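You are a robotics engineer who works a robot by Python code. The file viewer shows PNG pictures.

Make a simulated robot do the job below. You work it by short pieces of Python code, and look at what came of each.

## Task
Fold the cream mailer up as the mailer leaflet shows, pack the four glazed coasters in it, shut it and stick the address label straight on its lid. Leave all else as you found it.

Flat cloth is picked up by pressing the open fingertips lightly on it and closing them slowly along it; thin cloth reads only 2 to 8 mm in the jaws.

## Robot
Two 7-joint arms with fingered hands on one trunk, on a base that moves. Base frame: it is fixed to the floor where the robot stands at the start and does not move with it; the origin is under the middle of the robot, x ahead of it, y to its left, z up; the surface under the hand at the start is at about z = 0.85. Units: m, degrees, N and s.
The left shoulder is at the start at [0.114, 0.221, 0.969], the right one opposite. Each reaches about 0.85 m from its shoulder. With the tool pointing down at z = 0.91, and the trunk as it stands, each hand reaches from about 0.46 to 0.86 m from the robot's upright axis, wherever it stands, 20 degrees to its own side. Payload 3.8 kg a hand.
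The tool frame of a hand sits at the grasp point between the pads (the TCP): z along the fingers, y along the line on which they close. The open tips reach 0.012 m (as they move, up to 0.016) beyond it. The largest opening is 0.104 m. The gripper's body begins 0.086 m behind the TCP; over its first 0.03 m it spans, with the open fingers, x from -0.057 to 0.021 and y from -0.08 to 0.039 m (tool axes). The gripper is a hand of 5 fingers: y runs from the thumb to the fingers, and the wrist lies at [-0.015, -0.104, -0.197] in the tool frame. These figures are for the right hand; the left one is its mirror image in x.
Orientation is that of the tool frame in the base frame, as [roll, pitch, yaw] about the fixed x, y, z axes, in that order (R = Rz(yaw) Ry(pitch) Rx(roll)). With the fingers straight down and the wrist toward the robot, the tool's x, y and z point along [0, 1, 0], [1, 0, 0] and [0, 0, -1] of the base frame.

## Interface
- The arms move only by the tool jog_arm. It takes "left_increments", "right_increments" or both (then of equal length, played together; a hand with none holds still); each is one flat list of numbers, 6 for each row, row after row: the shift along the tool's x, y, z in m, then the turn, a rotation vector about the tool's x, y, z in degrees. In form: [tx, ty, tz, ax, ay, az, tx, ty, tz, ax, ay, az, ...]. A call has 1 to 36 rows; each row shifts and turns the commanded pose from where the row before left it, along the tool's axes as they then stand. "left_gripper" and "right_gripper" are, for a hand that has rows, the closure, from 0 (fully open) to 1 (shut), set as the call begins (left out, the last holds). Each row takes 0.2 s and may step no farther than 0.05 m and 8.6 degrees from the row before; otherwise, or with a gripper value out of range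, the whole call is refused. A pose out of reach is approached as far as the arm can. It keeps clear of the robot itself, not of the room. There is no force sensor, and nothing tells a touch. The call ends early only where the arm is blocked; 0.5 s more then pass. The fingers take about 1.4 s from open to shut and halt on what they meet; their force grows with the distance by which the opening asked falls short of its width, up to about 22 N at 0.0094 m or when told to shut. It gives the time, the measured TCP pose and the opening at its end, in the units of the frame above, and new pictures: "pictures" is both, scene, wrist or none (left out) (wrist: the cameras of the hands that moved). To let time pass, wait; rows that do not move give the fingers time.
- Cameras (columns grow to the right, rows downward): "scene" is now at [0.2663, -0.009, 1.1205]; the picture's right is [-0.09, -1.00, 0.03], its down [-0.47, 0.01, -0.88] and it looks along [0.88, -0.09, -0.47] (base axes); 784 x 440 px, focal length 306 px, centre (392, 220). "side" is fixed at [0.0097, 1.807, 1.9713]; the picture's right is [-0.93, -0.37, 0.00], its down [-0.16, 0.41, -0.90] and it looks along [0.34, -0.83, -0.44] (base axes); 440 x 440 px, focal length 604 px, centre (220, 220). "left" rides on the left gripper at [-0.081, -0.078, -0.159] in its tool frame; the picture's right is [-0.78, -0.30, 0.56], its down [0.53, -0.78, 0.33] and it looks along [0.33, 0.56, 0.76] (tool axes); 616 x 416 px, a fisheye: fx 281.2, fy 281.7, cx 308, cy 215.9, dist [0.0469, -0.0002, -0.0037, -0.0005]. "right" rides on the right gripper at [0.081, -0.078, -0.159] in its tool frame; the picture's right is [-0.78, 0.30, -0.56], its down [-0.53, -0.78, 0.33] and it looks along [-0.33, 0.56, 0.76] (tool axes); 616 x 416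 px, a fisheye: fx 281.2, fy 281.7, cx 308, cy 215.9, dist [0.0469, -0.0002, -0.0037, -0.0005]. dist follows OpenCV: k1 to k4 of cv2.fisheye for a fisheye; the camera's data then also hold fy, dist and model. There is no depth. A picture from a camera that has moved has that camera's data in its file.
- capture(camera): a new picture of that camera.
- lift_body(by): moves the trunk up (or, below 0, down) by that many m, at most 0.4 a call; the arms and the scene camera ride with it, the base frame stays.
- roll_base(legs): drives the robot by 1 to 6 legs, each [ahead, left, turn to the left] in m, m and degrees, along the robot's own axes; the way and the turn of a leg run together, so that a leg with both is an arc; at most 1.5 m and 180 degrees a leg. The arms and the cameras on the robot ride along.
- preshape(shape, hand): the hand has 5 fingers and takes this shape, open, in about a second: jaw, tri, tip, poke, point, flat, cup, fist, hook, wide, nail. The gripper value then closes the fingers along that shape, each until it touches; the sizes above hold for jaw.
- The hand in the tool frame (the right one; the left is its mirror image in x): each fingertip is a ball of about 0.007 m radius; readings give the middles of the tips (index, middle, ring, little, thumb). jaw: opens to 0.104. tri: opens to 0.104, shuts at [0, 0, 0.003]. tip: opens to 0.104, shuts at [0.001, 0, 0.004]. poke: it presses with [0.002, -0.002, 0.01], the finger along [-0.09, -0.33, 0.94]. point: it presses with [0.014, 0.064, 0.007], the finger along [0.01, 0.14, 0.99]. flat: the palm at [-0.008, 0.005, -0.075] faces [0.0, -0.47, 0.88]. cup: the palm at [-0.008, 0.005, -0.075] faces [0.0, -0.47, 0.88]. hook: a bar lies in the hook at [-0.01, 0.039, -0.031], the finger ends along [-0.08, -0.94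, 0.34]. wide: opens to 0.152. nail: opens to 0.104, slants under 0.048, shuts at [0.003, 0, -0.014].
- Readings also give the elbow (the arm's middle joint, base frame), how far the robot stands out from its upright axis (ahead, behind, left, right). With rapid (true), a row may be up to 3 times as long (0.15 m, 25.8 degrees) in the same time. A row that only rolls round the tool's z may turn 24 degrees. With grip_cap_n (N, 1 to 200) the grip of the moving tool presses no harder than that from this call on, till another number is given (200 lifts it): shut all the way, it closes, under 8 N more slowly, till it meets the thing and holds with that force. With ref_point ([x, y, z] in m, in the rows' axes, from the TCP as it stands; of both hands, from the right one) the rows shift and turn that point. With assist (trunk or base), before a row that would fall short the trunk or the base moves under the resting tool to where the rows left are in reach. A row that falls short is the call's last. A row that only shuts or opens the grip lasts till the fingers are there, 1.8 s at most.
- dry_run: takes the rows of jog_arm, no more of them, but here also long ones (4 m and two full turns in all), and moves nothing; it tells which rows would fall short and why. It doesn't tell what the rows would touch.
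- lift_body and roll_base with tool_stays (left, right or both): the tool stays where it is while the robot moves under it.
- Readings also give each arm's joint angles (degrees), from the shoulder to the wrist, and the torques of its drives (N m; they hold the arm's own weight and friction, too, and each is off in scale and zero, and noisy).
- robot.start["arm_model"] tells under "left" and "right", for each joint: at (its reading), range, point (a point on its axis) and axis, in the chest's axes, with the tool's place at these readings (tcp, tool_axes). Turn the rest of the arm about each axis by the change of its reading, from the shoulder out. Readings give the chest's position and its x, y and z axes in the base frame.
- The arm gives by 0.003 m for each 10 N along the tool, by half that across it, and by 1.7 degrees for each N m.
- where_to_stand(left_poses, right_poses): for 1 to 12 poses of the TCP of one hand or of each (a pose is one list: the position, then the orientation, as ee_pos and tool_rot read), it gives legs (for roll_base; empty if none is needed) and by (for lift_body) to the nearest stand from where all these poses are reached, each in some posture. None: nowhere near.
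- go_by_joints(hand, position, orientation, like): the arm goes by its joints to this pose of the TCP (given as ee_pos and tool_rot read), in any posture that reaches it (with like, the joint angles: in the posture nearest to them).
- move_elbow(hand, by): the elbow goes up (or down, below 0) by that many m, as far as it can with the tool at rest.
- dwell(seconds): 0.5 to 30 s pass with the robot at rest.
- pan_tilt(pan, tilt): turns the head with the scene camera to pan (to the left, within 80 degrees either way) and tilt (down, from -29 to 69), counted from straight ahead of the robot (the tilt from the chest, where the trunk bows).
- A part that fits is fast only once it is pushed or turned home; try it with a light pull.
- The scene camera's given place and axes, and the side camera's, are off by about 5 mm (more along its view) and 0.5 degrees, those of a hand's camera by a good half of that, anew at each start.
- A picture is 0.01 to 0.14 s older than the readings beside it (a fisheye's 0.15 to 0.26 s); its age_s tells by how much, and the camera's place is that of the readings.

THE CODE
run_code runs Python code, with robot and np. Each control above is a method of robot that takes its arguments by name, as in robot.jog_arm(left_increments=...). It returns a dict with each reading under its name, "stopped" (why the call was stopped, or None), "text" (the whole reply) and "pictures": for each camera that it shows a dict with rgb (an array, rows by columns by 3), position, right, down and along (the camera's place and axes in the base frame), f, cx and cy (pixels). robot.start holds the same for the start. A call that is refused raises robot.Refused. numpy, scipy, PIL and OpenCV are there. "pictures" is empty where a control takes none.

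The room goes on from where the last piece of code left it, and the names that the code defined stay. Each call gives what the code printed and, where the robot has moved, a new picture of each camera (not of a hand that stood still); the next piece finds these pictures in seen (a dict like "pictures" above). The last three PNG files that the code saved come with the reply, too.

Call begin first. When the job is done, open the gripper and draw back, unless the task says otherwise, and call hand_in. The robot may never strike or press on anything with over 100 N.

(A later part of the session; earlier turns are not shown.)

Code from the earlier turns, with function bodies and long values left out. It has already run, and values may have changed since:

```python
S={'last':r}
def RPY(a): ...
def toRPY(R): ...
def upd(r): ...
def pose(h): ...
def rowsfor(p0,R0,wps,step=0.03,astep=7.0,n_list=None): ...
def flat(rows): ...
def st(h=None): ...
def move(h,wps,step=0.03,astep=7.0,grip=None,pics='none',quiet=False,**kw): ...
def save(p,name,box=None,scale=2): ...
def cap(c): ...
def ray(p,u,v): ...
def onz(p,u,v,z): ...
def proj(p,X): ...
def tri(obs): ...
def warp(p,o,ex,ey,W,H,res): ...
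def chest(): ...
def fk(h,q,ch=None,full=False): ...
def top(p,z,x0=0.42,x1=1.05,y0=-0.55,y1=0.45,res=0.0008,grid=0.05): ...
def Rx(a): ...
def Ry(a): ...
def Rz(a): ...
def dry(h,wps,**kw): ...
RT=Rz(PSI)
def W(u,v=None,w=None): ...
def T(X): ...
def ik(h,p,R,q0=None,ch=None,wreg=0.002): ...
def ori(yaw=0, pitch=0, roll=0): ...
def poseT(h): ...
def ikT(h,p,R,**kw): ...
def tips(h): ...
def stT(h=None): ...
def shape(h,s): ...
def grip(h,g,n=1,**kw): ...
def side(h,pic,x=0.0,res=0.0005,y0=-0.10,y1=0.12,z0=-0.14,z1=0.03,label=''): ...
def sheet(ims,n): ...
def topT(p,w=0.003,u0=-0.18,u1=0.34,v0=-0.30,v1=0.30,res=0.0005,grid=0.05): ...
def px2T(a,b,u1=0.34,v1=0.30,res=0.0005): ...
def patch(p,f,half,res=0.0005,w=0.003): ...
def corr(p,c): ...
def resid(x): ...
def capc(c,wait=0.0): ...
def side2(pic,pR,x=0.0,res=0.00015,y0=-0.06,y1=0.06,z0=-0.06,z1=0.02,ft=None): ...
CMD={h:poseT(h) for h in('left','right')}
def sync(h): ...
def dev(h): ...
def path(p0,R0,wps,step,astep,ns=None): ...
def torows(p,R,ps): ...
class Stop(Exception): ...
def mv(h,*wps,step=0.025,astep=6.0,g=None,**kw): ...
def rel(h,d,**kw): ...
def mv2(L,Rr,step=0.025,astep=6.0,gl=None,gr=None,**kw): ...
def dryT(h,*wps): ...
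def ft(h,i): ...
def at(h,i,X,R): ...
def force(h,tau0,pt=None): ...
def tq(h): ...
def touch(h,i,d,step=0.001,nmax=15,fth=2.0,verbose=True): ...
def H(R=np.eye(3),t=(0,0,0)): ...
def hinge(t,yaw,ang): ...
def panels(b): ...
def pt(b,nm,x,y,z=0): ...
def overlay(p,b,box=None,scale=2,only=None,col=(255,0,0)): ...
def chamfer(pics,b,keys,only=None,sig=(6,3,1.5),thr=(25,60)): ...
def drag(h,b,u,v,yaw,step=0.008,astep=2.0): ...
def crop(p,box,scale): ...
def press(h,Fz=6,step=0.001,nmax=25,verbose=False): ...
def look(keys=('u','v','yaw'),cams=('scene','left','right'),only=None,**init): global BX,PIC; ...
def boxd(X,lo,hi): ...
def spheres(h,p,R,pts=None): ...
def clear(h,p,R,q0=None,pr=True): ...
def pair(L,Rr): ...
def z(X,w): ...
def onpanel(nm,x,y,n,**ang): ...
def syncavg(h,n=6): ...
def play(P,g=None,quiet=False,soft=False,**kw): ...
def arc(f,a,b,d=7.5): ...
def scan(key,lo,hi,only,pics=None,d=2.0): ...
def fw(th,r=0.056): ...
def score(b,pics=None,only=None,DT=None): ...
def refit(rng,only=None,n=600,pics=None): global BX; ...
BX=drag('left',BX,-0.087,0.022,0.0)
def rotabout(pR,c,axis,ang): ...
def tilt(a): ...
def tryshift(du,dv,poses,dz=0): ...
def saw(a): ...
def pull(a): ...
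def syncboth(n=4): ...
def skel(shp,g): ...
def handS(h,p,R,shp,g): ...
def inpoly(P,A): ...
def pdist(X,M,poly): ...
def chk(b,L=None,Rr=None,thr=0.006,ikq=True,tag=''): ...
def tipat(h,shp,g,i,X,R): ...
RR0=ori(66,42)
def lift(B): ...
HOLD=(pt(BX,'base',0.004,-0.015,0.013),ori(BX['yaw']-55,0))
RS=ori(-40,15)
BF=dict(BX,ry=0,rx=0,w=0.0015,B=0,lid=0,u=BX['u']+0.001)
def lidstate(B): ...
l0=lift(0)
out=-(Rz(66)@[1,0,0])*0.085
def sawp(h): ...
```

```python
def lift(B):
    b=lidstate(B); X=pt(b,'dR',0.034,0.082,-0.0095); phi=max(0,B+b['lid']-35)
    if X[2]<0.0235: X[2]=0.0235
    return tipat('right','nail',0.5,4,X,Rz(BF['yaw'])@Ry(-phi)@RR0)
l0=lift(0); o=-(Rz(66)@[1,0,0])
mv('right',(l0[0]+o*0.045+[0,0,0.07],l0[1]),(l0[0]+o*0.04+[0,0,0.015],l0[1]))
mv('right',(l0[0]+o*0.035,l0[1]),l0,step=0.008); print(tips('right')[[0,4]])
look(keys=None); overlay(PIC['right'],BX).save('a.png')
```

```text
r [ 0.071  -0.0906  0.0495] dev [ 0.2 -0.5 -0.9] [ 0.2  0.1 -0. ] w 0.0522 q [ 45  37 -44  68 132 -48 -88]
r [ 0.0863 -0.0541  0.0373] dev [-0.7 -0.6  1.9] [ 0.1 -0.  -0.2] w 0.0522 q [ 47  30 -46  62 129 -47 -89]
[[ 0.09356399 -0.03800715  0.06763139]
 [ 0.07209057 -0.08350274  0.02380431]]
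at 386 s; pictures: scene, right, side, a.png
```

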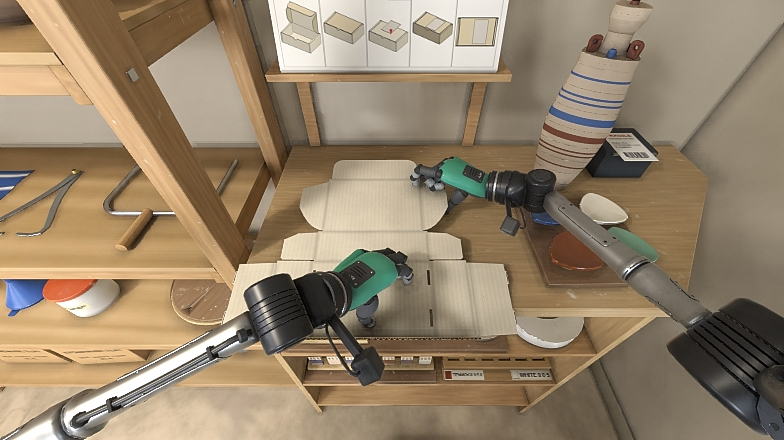

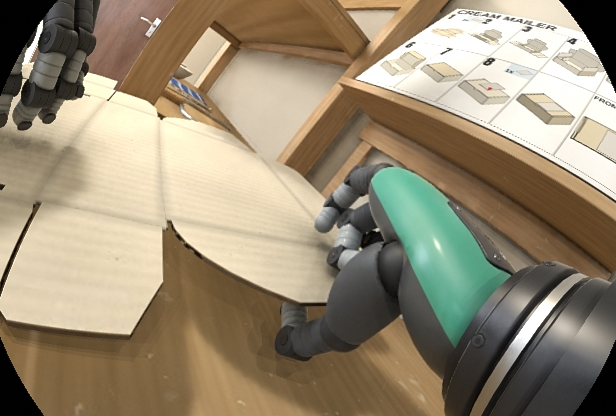

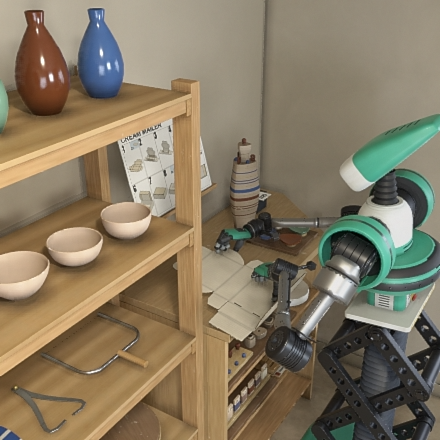

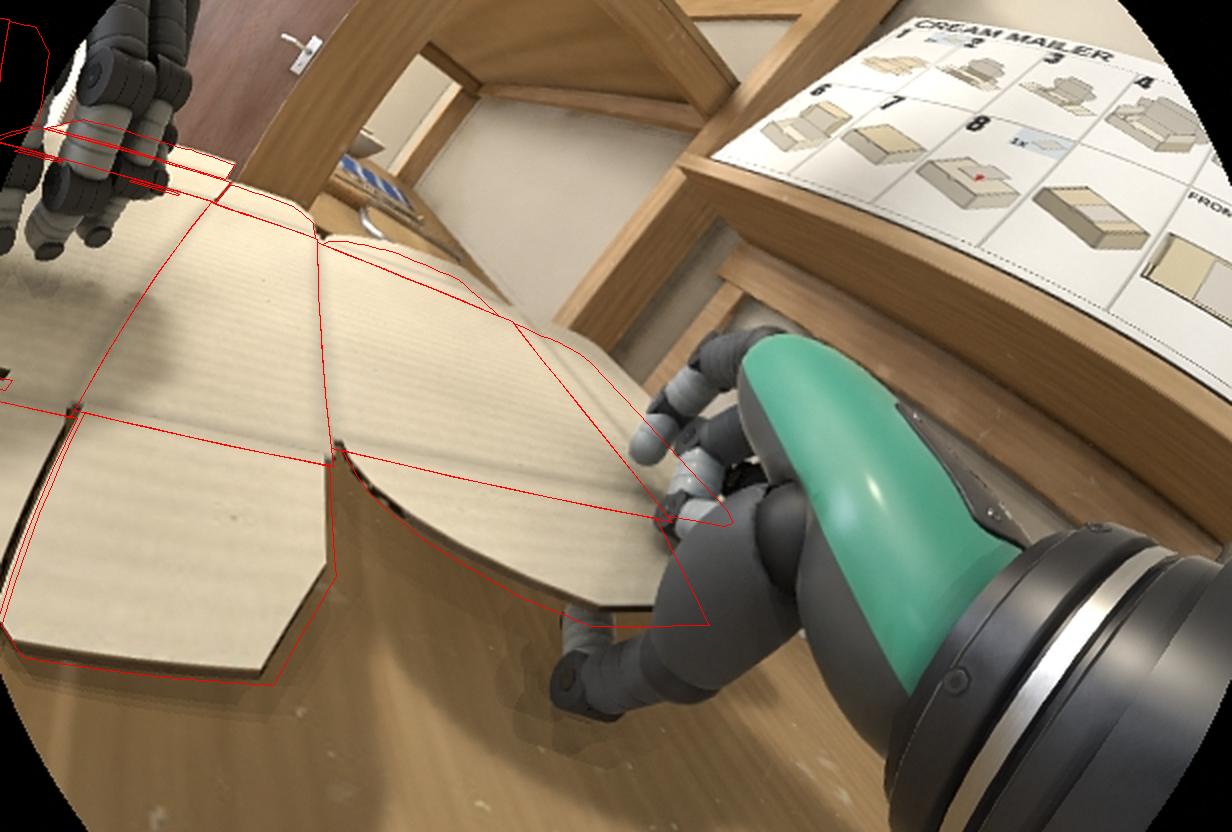

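```python
dryT('right',*arc(lift,8,74,11))
q=np.array(S['right_joint angles'])
for B in(15,25,35,45,55,65,74):
    p,R=lift(B); q,e,ea,pts=ik('right',W(p),RT@R,q); print(B,np.round(q).astype(int),round(e*1000,1),np.round(T(pts[3]),2))
mv('left',sawp(0.012),step=0.002); mv('left',sawp(0.024),step=0.005)
HOLD=(pt(BF,'base',0.004,-0.015,0.013),ori(BF['yaw']-55,0))
mv('left',(z(HOLD[0],0.04),HOLD[1]),g=0.5,step=0.01,astep=4); grip('left',0.5)
look(keys=None); BX.update(ry=-8,w=0.005); refit(dict(u=0.003,v=0.003,yaw=1,ry=4,w=0.002,rx=1),n=300)
mv('left',(z(HOLD[0],0.018),HOLD[1]),step=0.003); tL=tq('left'); mv('left',(z(HOLD[0],0.004),HOLD[1]),step=0.003); print(force('left',tL))
look(keys=None); BX.update(ry=0,rx=0,w=0.0015,B=8,lid=5,dR=3); refit(dict(u=0.003,v=0.003,yaw=2,B=5,lid=5),n=400); overlay(PIC['right'],BX).save('a.png')
```

```text
every row is in reach
15 [ 47  33 -46  68 128 -45 -84] 0.0 [-0.3  -0.35  0.18]
25 [ 44  38 -44  79 128 -41 -84] 0.0 [-0.32 -0.37  0.18]
35 [ 33  40 -35  92 129 -37 -99] 0.0 [-0.36 -0.39  0.16]
45 [  24   40  -27  100  130  -37 -113] 0.0 [-0.39 -0.39  0.14]
55 [  15   38  -21  106  131  -38 -125] 0.0 [-0.42 -0.38  0.12]
65 [   8   35  -15  110  132  -42 -137] 0.0 [-0.45 -0.37  0.11]
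74 [   2   31  -11  112  132  -47 -148] 0.0 [-0.48 -0.36  0.1 ]
l [-0.1483  0.0203  0.0258] dev [-0.1 -0.3 -2. ] [-0.1  0.1  0.2] w 0.0776 q [ 22  43 -52 132  17 -56  30]
l [-0.148   0.0222  0.0381] dev [ 0.2  1.7 -1.7] [-0.1  0.1  0.2] w 0.0775 q [ 23  44 -51 134  18 -58  30]
l [-0.1326  0.0341  0.041 ] dev [ 0.9 -0.7  1. ] [ 0.1 -0.1  0.1] w 0.0514 q [ 40  41 -54 123  48 -68  10]
{'u': -0.138, 'v': 0.0493, 'yaw': 0.5569, 'ry': -9.1415, 'w': 0.0036, 'rx': -0.0708} score 0.37
l [-0.1324  0.0364  0.018 ] dev [1.1 1.7 0. ] [-0.1 -0.3  0.2] w 0.0515 q [ 39  42 -56 122  46 -65   9]
l [-0.1315  0.0324  0.0145] dev [ 2.  -2.3 10.5] [ 0.  -0.4  0.2] w 0.0524 q [ 39  41 -56 121  46 -65   9]
[ 0.6  0.8 18.2]
{'u': -0.1376, 'v': 0.0496, 'yaw': 0.5966, 'B': 9.9328, 'lid': 1.4714} score 0.41
at 395 s; pictures: scene, left, side, a.png
```

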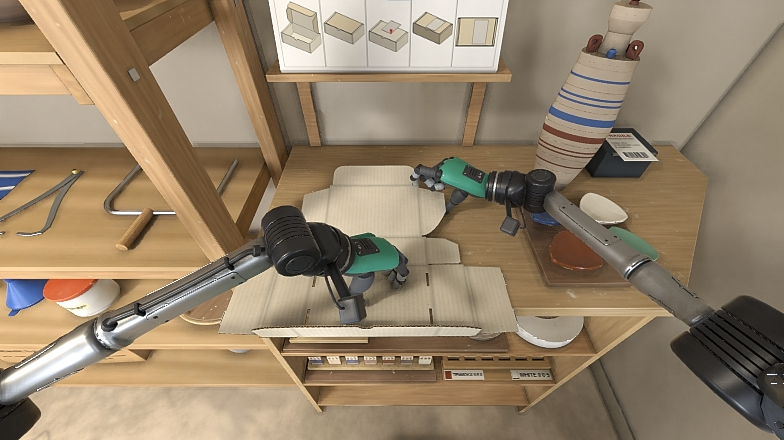

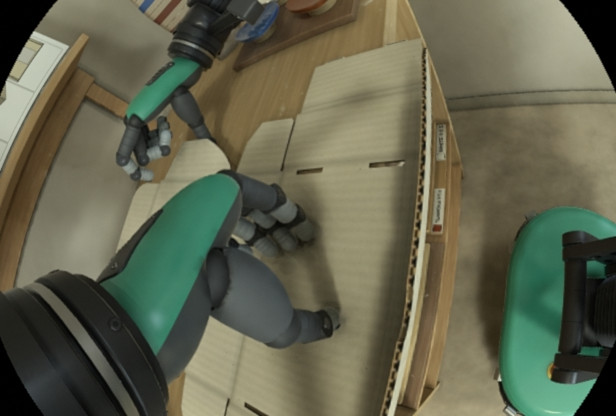

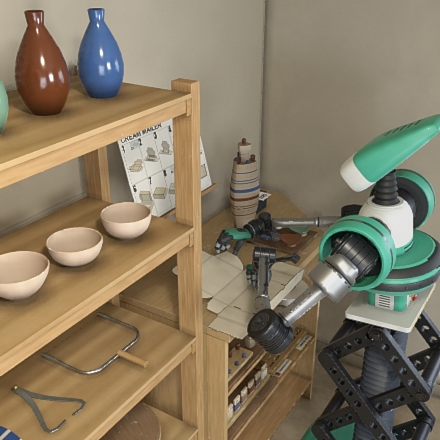

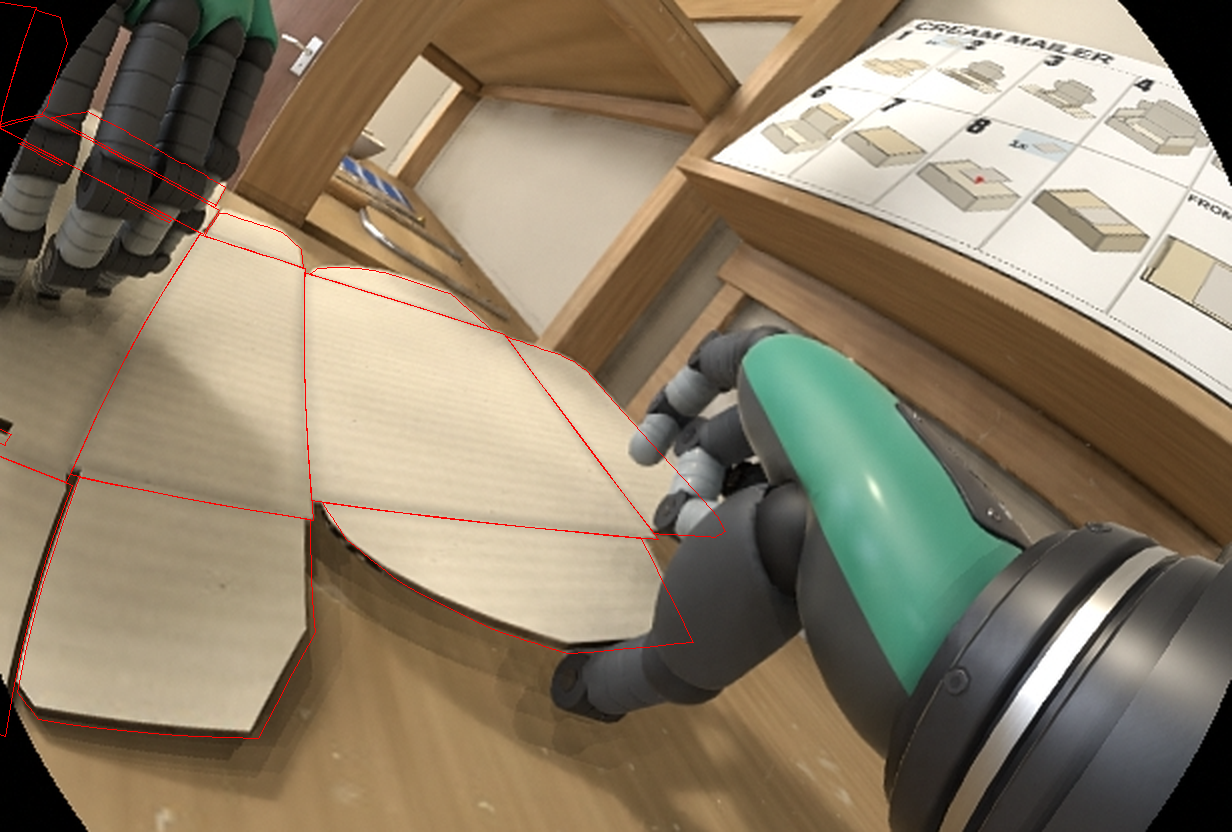

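```python
BF.update(u=BX['u'],v=BX['v'],yaw=BX['yaw'])
tR=tq('right')
mv('right',*arc(lift,8,45,3.5)); print(force('left',tL),np.round(T(S['right_elbow']),2))
look(keys=None); BX.update(B=45,lid=20,dR=12); refit(dict(u=0.003,v=0.003,yaw=2,B=10,lid=12,dR=10),n=1000); overlay(PIC['right'],BX).save('a.png')
```

```text
r [ 0.008  -0.0536  0.1402] dev [-1.8  0.9  1.8] [-0.1 -0.4 -0.2] w 0.0512 q [  25   41  -29  100  132  -36 -114]
[ 0.3  2.2 18.3] [-0.39 -0.39  0.14]
{'u': -0.1372, 'v': 0.05, 'yaw': 0.4817, 'B': 53.6183, 'lid': 8.9254, 'dR': 13.3833} score 0.37
at 398 s; pictures: scene, right, side, a.png
```

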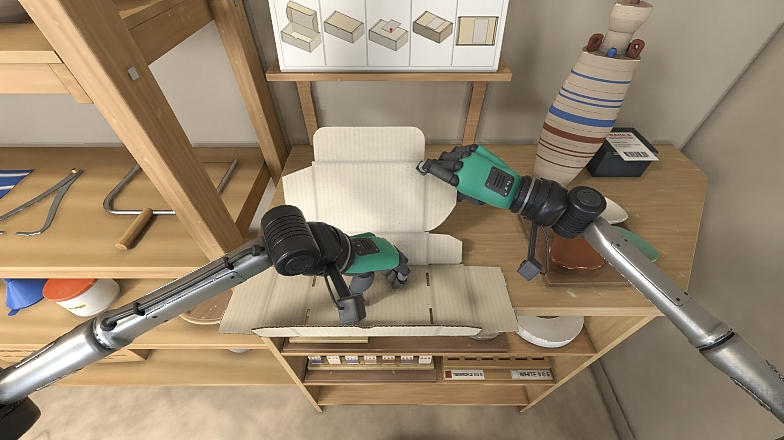

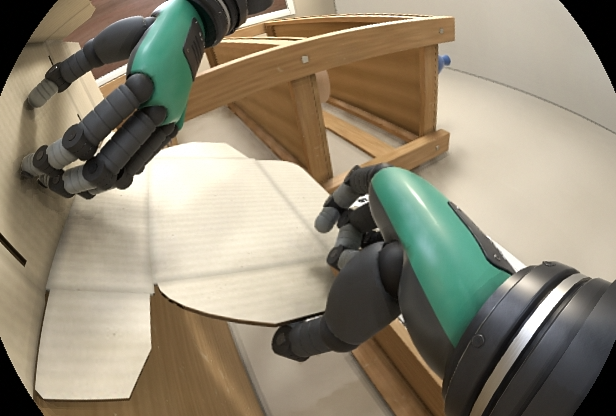

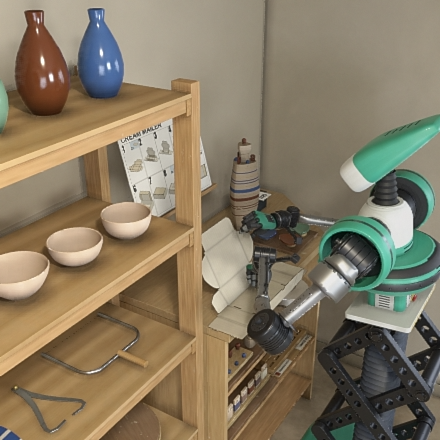

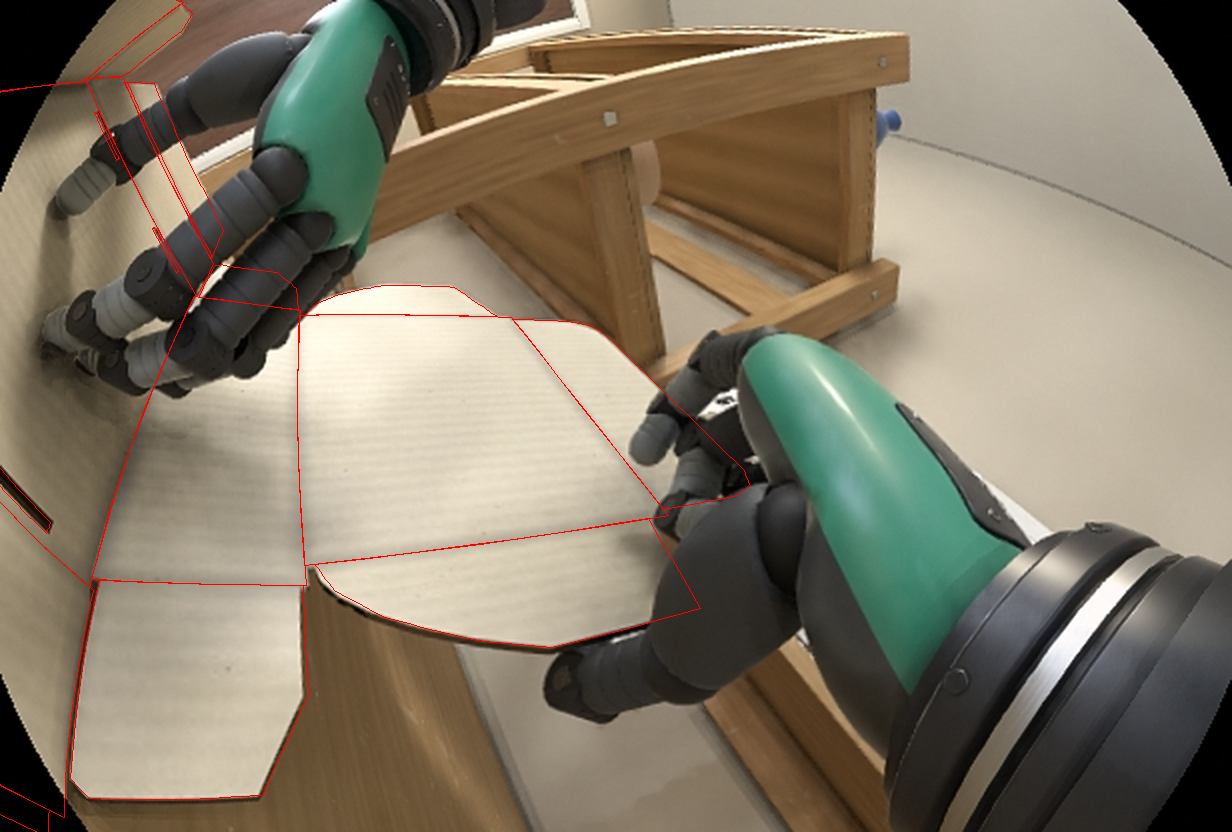

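```python
def lidstate(B): return dict(BF,B=B,lid=9,dR=13)
def lift(B):
    b=lidstate(B); X=pt(b,'dR',0.034,0.082,-0.0095); phi=max(0,B+b['lid']-30)
    return tipat('right','nail',0.5,4,X,Rz(BF['yaw'])@Ry(-phi)@RR0)
HL=(poseT('left'),'jaw',0.5)
for B in(54,70,80,86): chk(lidstate(B),HL,(lift(B),'nail',0.5),tag=B)
dryT('right',*arc(lift,54,85,10))
mv('right',*arc(lift,54,85,3.5)); print(force('left',tL),np.round(T(S['right_elbow']),2))
look(keys=None); BX.update(B=85); refit(dict(u=0.003,v=0.003,yaw=2,B=8,lid=8,dR=10),n=600); overlay(PIC['right'],BX).save('a.png')
```

```text
54 L q[ 39  41 -56 121  46 -65   9] base:middle2 2, table:middle2 3 | R q[  26   41  -29  100  132  -36 -112] dR:thumb2 1 | hh palm-index2 113
70 L q[ 39  41 -56 121  46 -65   9] base:middle2 2, table:middle2 3 | R q[  12   38  -19  108  133  -39 -131] dR:thumb2 1 | hh palm-index2 95
80 L q[ 39  41 -56 121  46 -65   9] base:middle2 2, B:little2 2, table:middle2 3 | R q[   4   34  -13  112  133  -44 -144] dR:thumb2 1 | hh palm-index2 86
86 L q[ 39  41 -56 121  46 -65   9] base:middle2 2, B:little1 -1, lid:little0 1, table:middle2 3 | R q[   0   32  -11  113  134  -47 -151] dR:thumb2 1 | hh palm-index2 78
every row is in reach
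r [-0.076  -0.0567  0.1635] dev [-2.4 -1.3  1.3] [ 0.2 -0.3 -0.3] w 0.0512 q [   0   33  -11  114  135  -46 -151]
[-0.5  2.2 18.7] [-0.48 -0.37  0.1 ]
{'u': -0.1378, 'v': 0.0509, 'yaw': 0.469, 'B': 88.2844, 'lid': 5.4901, 'dR': 9.3094} score 0.38
at 401 s; pictures: scene, right, side, a.png
```

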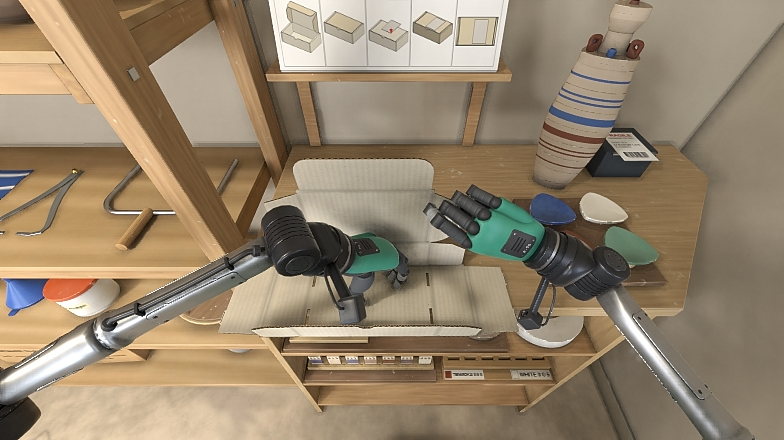

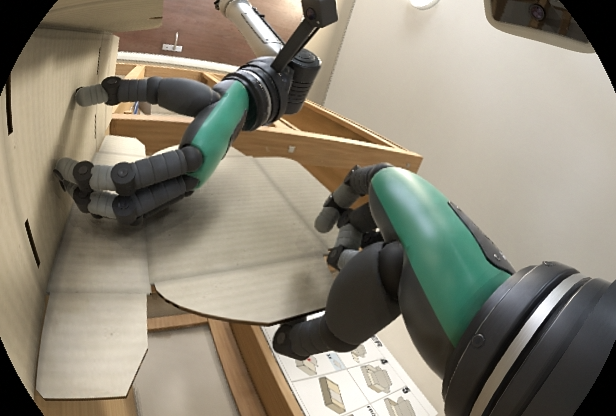

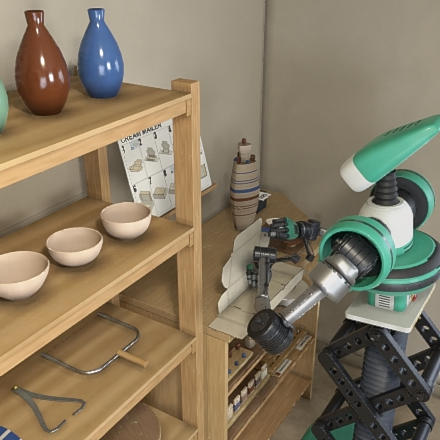

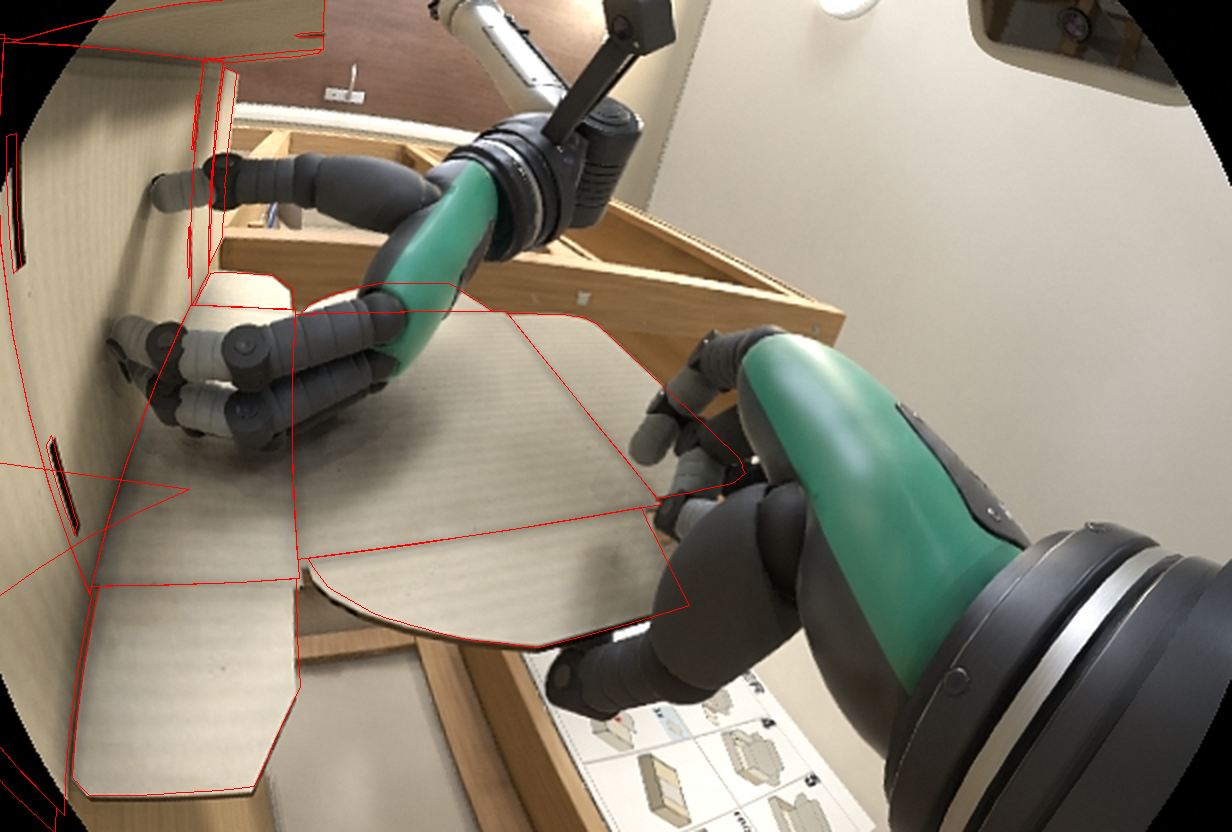

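```python
mv('right',*arc(lift,85,46,5))
look(keys=None); BX.update(B=52,lid=2,dR=3); refit(dict(u=0.002,v=0.002,B=10,lid=6,dR=6),n=600)
p,R=CMD['right']
mv('right',(p+[0,-0.075,0.0],R))
mv('right',([-0.04,-0.19,0.16],ori(55,20)))
look(keys=None); refit(dict(u=0.002,v=0.002,B=6,lid=6,dR=6),n=400); overlay(PIC['right'],BX).save('a.png')
```

```text
r [ 0.0299 -0.0541  0.129 ] dev [1.4 0.3 0.1] [ 0.3 -0.2  0. ] w 0.0523 q [  32   41  -34   94  130  -36 -103]
{'u': -0.1375, 'v': 0.0503, 'B': 53.8579, 'lid': -1.0174, 'dR': 1.5762} score 0.36
r [ 0.0268 -0.1295  0.1292] dev [-1.8 -0.2  0.3] [ 0.1 -0.4 -0. ] w 0.0523 q [  28   46  -26   91  137  -46 -108]
r [-0.0379 -0.1908  0.1586] dev [ 2.1 -0.8 -1.4] [-0.2 -0.1  0.1] w 0.0523 q [ 47  76 -44 113 108 -42 -35]
{'u': -0.1375, 'v': 0.0503, 'B': 51.5499, 'lid': -3.081, 'dR': 2.0984} score 0.43
at 407 s; pictures: scene, right, side, a.png
```

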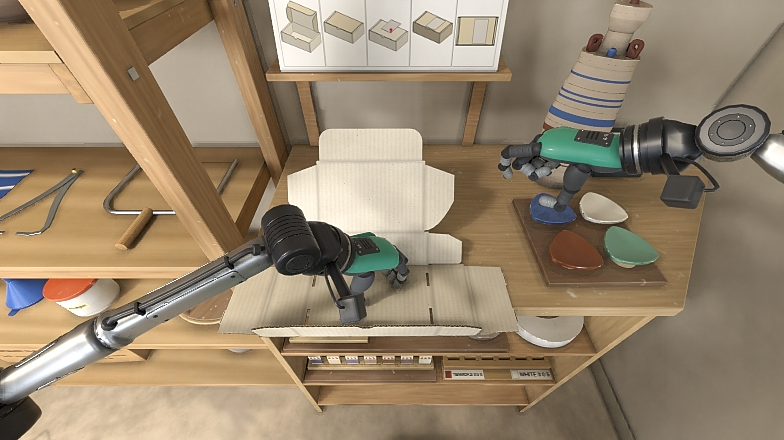

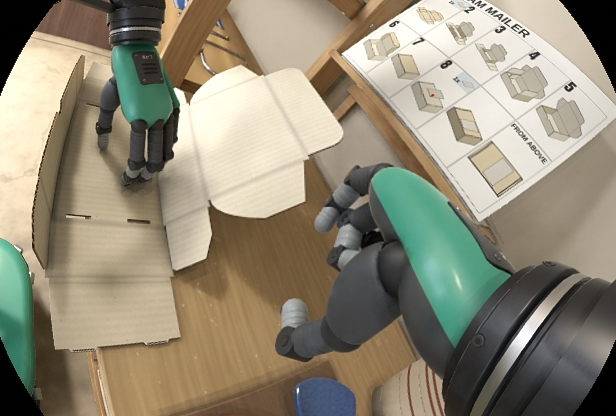

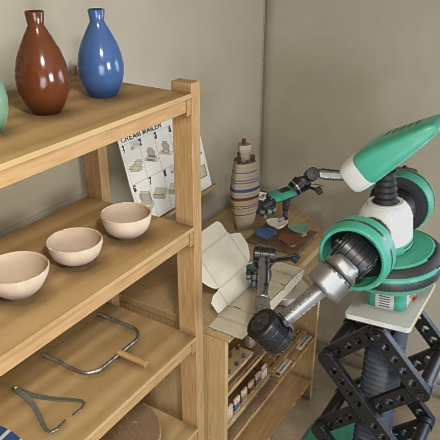

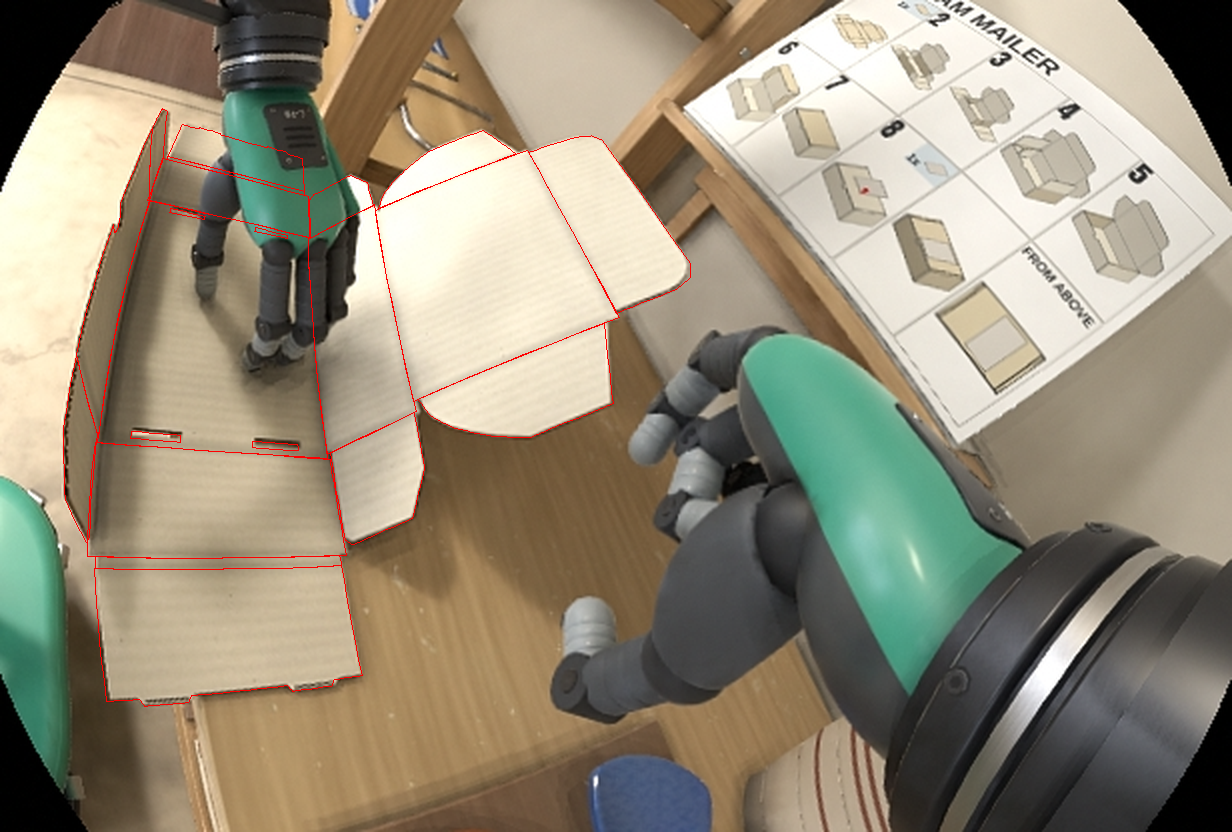

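```python
B2=dict(BX,u=-0.108,lid=0,dR=0)
def BT(b,x,y,zz=0): return pt(b,'base',x,y,zz-0.0015)
def holdS(b,pitch=8,yy=-0.068): 
    R=ori(b['yaw'],pitch); return tipat('left','jaw',0.58,0,BT(b,-0.0155,yy,0.011),R)
for B in(120,128,132): chk(dict(B2,B=B),(holdS(B2),'jaw',0.58),None,tag=B,thr=0.012)
def pushB(b,x,hgt,yaw,pitch=35,yy=-0.068): return tipat('right','jaw',1,0,BT(b,x,yy,hgt),ori(b['yaw']+yaw,pitch))
def contactB(b,pR,shp='jaw',g=1,lid=5,dR=10):
    X,r,nm=handS('right',*pR,shp,g)
    for B in np.arange(150,40,-1.0):
        P=panels(dict(b,B=B,lid=lid,dR=dR)); D={k:pdist(X,*P[k])-r for k in('B','lid','dR','eBR','tuck')}
        k=min(D,key=lambda k:D[k].min())
        if D[k].min()<0: return B,k,nm[int(D[k].argmin())]
    return None
for x,hg,yaw in[(0.19,0.04,72),(0.16,0.04,76),(0.13,0.045,80),(0.10,0.05,88),(0.075,0.055,95),(0.06,0.054,98),(0.05,0.051,100),(0.042,0.048,100)]:
    pR=pushB(B2,x,hg,yaw); c_=contactB(B2,pR); print(x,c_,end=' ')
    chk(dict(B2,B=c_[0]+1 if c_ else 50,lid=5 if c_ and c_[1]!='B' else 0,dR=10),(holdS(B2),'jaw',0.58),(pR,'jaw',1))
```

```text
120 L q[ 27  19 -65 123 -13 -96  65] base:thumb2 -0, F:thumb2 -1, table:middle2 3
128 L q[ 27  19 -65 123 -13 -96  65] base:thumb2 -0, F:thumb2 -1, lid:palm 4, table:middle2 3
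132 L q[ 27  19 -65 123 -13 -96  65] base:thumb2 -0, F:thumb2 -1, lid:palm -5, table:middle2 3
0.19 (np.float64(49.0), 'dR', 'palm')  L q[ 27  19 -65 123 -13 -96  65] base:thumb2 -0, F:thumb2 -1, table:middle2 3 | R q[ 53  24 -46  57 116 -54 -81] lid:palm 3, dR:palm 3 | hh palm-cam 132
0.16 (np.float64(57.0), 'lid', 'palm')  L q[ 27  19 -65 123 -13 -96  65] base:thumb2 -0, F:thumb2 -1, table:middle2 3 | R q[ 50  27 -46  63 117 -56 -81] lid:palm 1, dR:palm 1 | hh palm-cam 129
0.13 (np.float64(69.0), 'lid', 'palm')  L q[ 27  19 -65 123 -13 -96  65] base:thumb2 -0, F:thumb2 -1, table:middle2 3 | R q[ 48  31 -46  70 118 -57 -80] lid:palm 2, dR:palm 2 | hh middle0-index1 113
0.1 (np.float64(80.0), 'lid', 'palm')  L q[ 27  19 -65 123 -13 -96  65] base:thumb2 -0, F:thumb2 -1, table:middle2 3 | R q[ 49  31 -47  71 120 -64 -82] lid:palm 0, dR:palm 0 | hh middle0-index1 85
0.075 (np.float64(90.0), 'lid', 'index1')  L q[ 27  19 -65 123 -13 -96  65] base:thumb2 -0, F:thumb2 -1, table:middle2 3 | R q[ 49  32 -48  72 121 -70 -84] B:index1 0, lid:index1 0, dR:palm 2 | hh middle0-index2 61
0.06 (np.float64(106.0), 'B', 'index2')  L q[ 27  19 -65 123 -13 -96  65] base:thumb2 -0, F:thumb2 -1, table:middle2 3 | R q[ 49  32 -48  73 122 -72 -85] B:index2 1, lid:index1 3 | hh middle0-index2 46
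0.05 (np.float64(117.0), 'B', 'index2')  L q[ 27  19 -65 123 -13 -96  65] base:thumb2 -0, F:thumb2 -1, table:middle2 3 | R q[ 48  32 -48  74 122 -74 -86] B:index2 0, lid:index2 4 | hh middle0-index2 36
0.042 (np.float64(126.0), 'B', 'index2')  L q[ 27  19 -65 123 -13 -96  65] base:thumb2 -0, F:thumb2 -1, lid:palm 6, table:middle2 3 | R q[ 47  33 -48  76 122 -73 -85] B:index2 0, lid:index2 5 | hh middle0-index2 29
at 407 s; pictures: none, as the robot has not moved
```

```python
mv('left',(z(CMD['left'][0],0.022),None),step=0.006); mv('left',(z(CMD['left'][0],0.09),None))
look(keys=None); refit(dict(u=0.002,v=0.002,yaw=1,F=3,B=3),n=200)
RL=ori(BX['yaw'],3)
def thumbL(x,y,hh,g=0.55): return tipat('left','jaw',g,4,BT(BX,x,y,hh),RL)
for a in(thumbL(-0.095,0,0.085),thumbL(-0.088,0,0.022)): chk(BX,(a,'jaw',0.55))
mv('left',thumbL(-0.097,0,0.085),g=0.55); mv('left',thumbL(-0.095,0,0.05),thumbL(-0.088,0,0.02),step=0.012)
mv('left',thumbL(-0.078+0.031,0,0.02),step=0.005)
rel('left',[-0.008,0,0])
look(keys=None); BX['u']+=0.031; refit(dict(u=0.005,v=0.005,yaw=3,F=3,B=3),n=500); overlay(PIC['right'],BX).save('a.png')
```

```text
l [-0.1335  0.0359  0.021 ] dev [ 0.   1.2 -1. ] [0.2 0.1 0.2] w 0.0514 q [ 39  42 -56 122  47 -66  10]
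l [-0.1323  0.0345  0.0914] dev [ 1.2 -0.2  1.4] [0.1 0.1 0.2] w 0.0518 q [ 46  41 -51 126  54 -75  12]
{'u': -0.1377, 'v': 0.0502, 'yaw': 0.4432, 'F': 80.7809, 'B': 51.1381} score 0.5
 L q[  34   29  -61  143    4 -113   67] 
 L q[  26   32  -63  137   -4 -101   67] 
l [-0.2032  0.0478  0.0886] dev [ 0.1 -1.9 -0.5] [ 0.1  0.1 -0. ] w 0.0472 q [  36   30  -63  143    6 -113   69]
l [-0.1943  0.0512  0.0238] dev [-0.1  1.4 -0.3] [ 0.1  0.1 -0. ] w 0.0472 q [  31   35  -67  137    0 -100   72]
l [-0.1523  0.0506  0.0242] dev [1.  0.6 0.1] [-0.   0.1 -0. ] w 0.0473 q [ 35  34 -64 131   4 -97  69]
l [-0.1611  0.051   0.0245] dev [0.2 0.9 0.4] [-0.   0.   0.1] w 0.047 q [ 34  34 -65 133   3 -98  70]
{'u': -0.1055, 'v': 0.0503, 'yaw': -0.4213, 'F': 78.3044, 'B': 48.9413} score 0.47
at 417 s; pictures: scene, left, side, a.png
```

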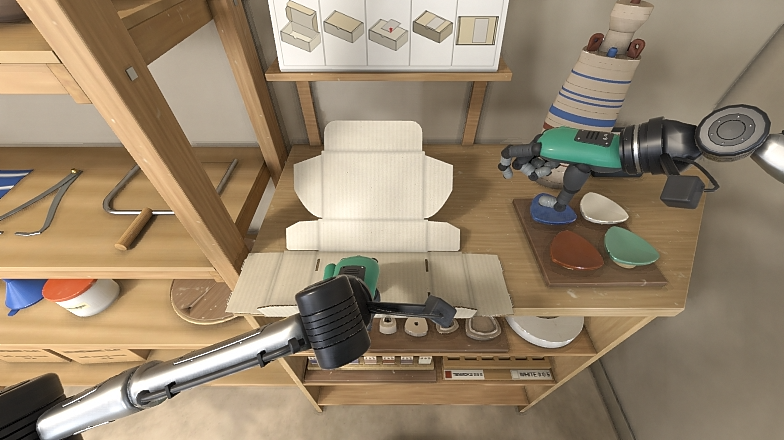

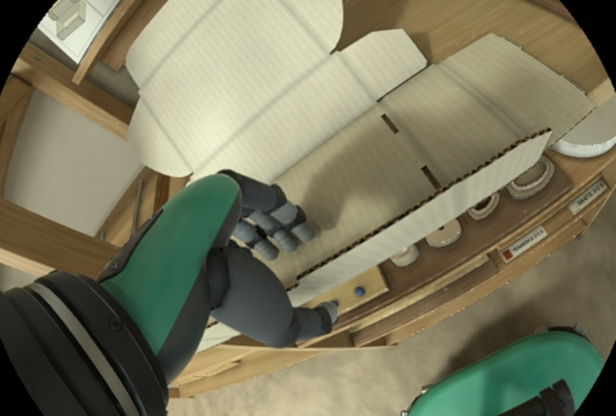

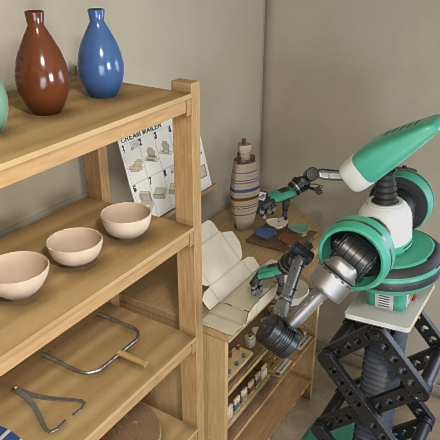

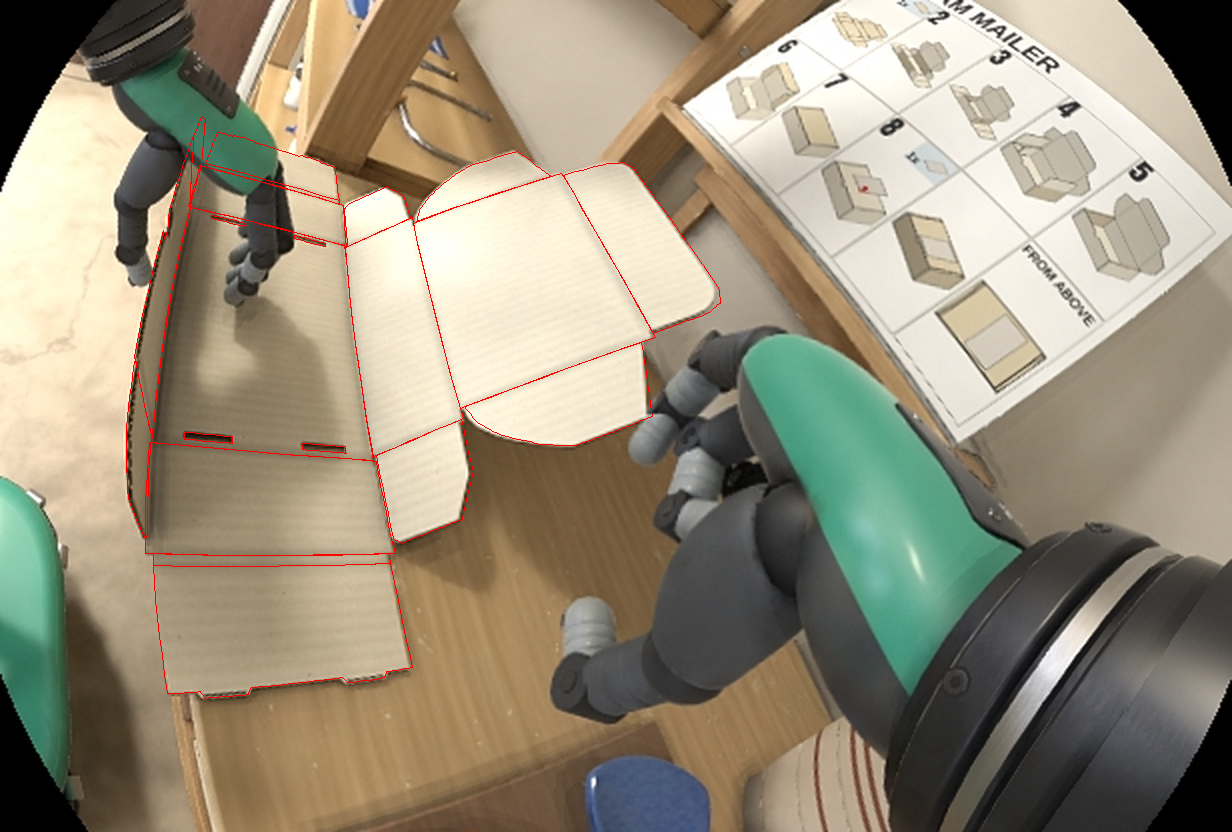

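```python
RL=ori(BX['yaw'],5)
def thumbL(x,y,hh,g=0.63): return tipat('left','jaw',g,4,BT(BX,x,y,hh),RL)
mv('left',thumbL(-0.086,-0.06,0.02),g=0.63,step=0.015); print(S['left_fingertips'],tips('left')[[0,1,4]])
a=at('left',4,BT(BX,-0.0765,-0.06,0.012),RL); mv('left',a,step=0.005); tL=tq('left')
p=a[0].copy(); p[2]=0.001; mv('left',(p,RL),step=0.003); print(force('left',tL),tips('left')[[0,1,4]])
shape('right','jaw'); grip('right',1.0)
look(keys=None); refit(dict(u=0.002,v=0.002,yaw=1,F=5,B=3),n=200); B2=dict(BX,lid=0,dR=0)
HL=(poseT('left'),'jaw',0.63)
a0=pushB(B2,0.205,0.04,70)
for a in[(a0[0]+[-0.02,-0.11,0.07],a0[1]),(a0[0]+[-0.01,-0.09,0.02],a0[1]),(a0[0]+[0,-0.05,0.0],a0[1]),a0]: chk(BX,HL,(a,'jaw',1),thr=0.01)
for B in(125,130): chk(dict(B2,B=B),HL,None,thr=0.01,ikq=False)
```

```text
l [-0.1646 -0.0093  0.0259] dev [ 0.3 -0.   1. ] [ 0.1 -0.   0.3] w 0.039 q [  37   22  -71  126   -3 -102   71]
[[-0.0063, 0.0253, 0.0041], [0.0116, 0.0257, 0.0039], [0.0276, 0.027, -0.0002], [0.0431, 0.0287, -0.0127], [0.0001, -0.0267, 0.0027]] [[-0.13900606 -0.01562846  0.02400965]
 [-0.13859377  0.00227041  0.02427499]
 [-0.19091894 -0.00913238  0.0208834 ]]
l [-0.1551 -0.009   0.018 ] dev [1.  0.4 1. ] [0.1 0.1 0.2] w 0.0389 q [  37   22  -70  124   -2 -100   71]
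l [-0.1546 -0.01    0.0109] dev [ 1.5 -0.6  9.9] [-0.4 -1.7  0.1] w 0.0385 q [ 36  23 -71 124  -5 -97  72]
[ 3.3  1.6 19.8] [[-1.28994497e-01 -1.64715688e-02  9.82377922e-03]
 [-1.28726267e-01  1.34027738e-04  1.07360371e-02]
 [-1.80768662e-01 -9.83319360e-03  5.10277370e-03]]
{'u': -0.1051, 'v': 0.0502, 'yaw': -0.3677, 'F': 80.3588, 'B': 48.9604} score 0.46
 L q[ 36  23 -71 124  -5 -98  72] base:thumb2 3, F:thumb2 1, table:middle2 4 | R q[ 53  39 -41  66 121 -60 -75]  | hh index0-index2 218
 L q[ 36  23 -71 124  -5 -98  72] base:thumb2 3, F:thumb2 1, table:middle2 4 | R q[ 53  32 -42  57 120 -60 -82]  | hh index0-index1 210
 L q[ 36  23 -71 124  -5 -98  72] base:thumb2 3, F:thumb2 1, table:middle2 4 | R q[ 54  26 -43  52 118 -57 -84] dR:palm -1 | hh palm-cam 177
 L q[ 36  23 -71 124  -5 -98  72] base:thumb2 3, F:thumb2 1, table:middle2 4 | R q[ 54  22 -45  54 116 -52 -81] lid:palm -3, dR:palm -10 | hh palm-cam 136
 L  base:thumb2 3, F:thumb2 1, table:middle2 4
 L  base:thumb2 3, F:thumb2 1, lid:palm 0, table:middle2 4
at 427 s; pictures: scene, right, left, side
```

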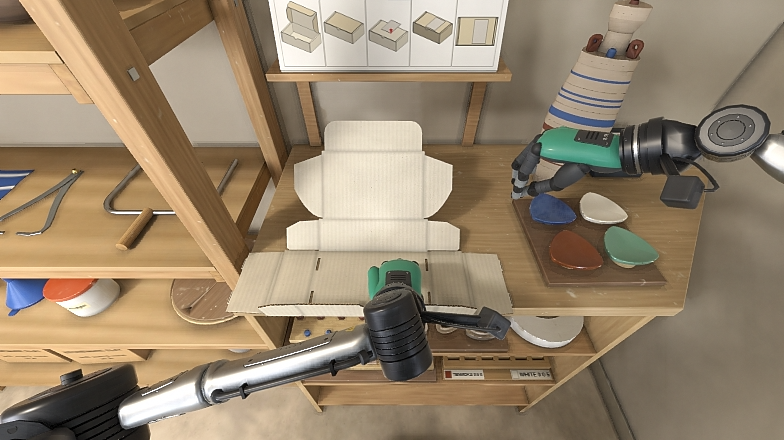

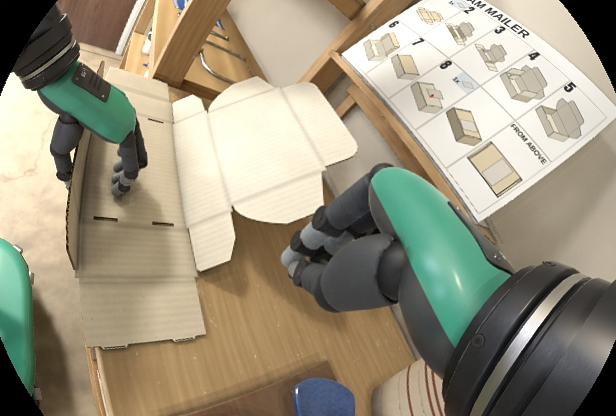

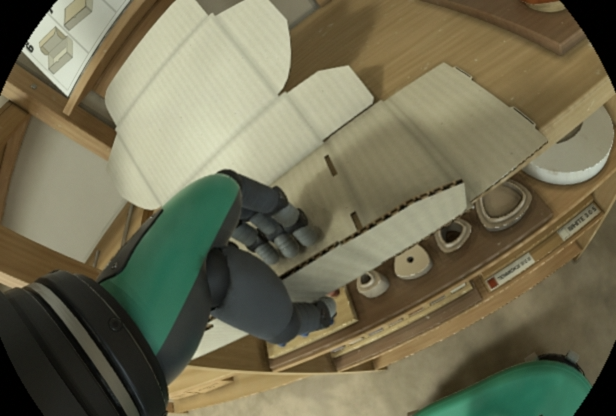

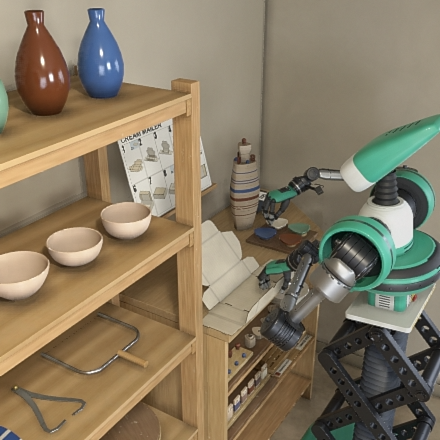

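```python
a0=pushB(B2,0.222,0.024,68,pitch=38)
ent=[(a0[0]+[-0.03,-0.12,0.08],a0[1]),(a0[0]+[-0.015,-0.10,0.02],a0[1]),(a0[0]+[-0.008,-0.06,0.004],a0[1]),(a0[0]+[0,-0.03,0.0],a0[1]),a0]
for a in ent: chk(BX,None,(a,'jaw',1),thr=0.012)
chk(BX,None,(CMD['right'],'jaw',1),thr=0.012)
```

```text
R q[ 51  38 -38  64 123 -60 -79] 
 R q[ 52  29 -39  50 122 -61 -88] 
 R q[ 53  24 -40  47 121 -58 -90] table:thumb2 11
 R q[ 54  20 -40  43 119 -57 -91] table:thumb2 7
 R q[ 54  17 -41  44 118 -54 -89] table:thumb2 7
 R q[ 47  75 -44 113 108 -42 -34]
at 427 s; pictures: none, as the robot has not moved
```

```python
mv('right',*ent,step=0.02)
sw=[pushB(B2,x,hg,yaw) for x,hg,yaw in[(0.19,0.035,72),(0.16,0.04,76),(0.13,0.045,80),(0.10,0.05,88),(0.075,0.055,95)]]
tR=tq('right')
mv('right',*sw,step=0.01,astep=3); print(force('left',tL))
look(keys=None); BX.update(B=90,lid=3,dR=6); refit(dict(u=0.003,v=0.003,yaw=2,B=8,lid=8,dR=10),n=600); overlay(PIC['right'],BX).save('a.png');overlay(PIC['left'],BX).save('b.png')
```

```text
r [ 0.1203 -0.0303  0.0249] dev [ 1.3 -1.4  2.1] [-0.2 -0.2 -0. ] w 0.0 q [ 56  18 -45  44 122 -53 -90]
r [-0.0235 -0.0259  0.0566] dev [ 0.4 -0.1  2.3] [ 0.  -0.3 -0.3] w 0.0 q [ 50  33 -49  73 122 -68 -84]
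[ 0.9  0.6 20.5]
{'u': -0.1055, 'v': 0.0499, 'yaw': -0.0182, 'B': 93.2414, 'lid': 1.537, 'dR': 0.6758} score 0.43
at 435 s; pictures: scene, right, side, a.png, b.png
```

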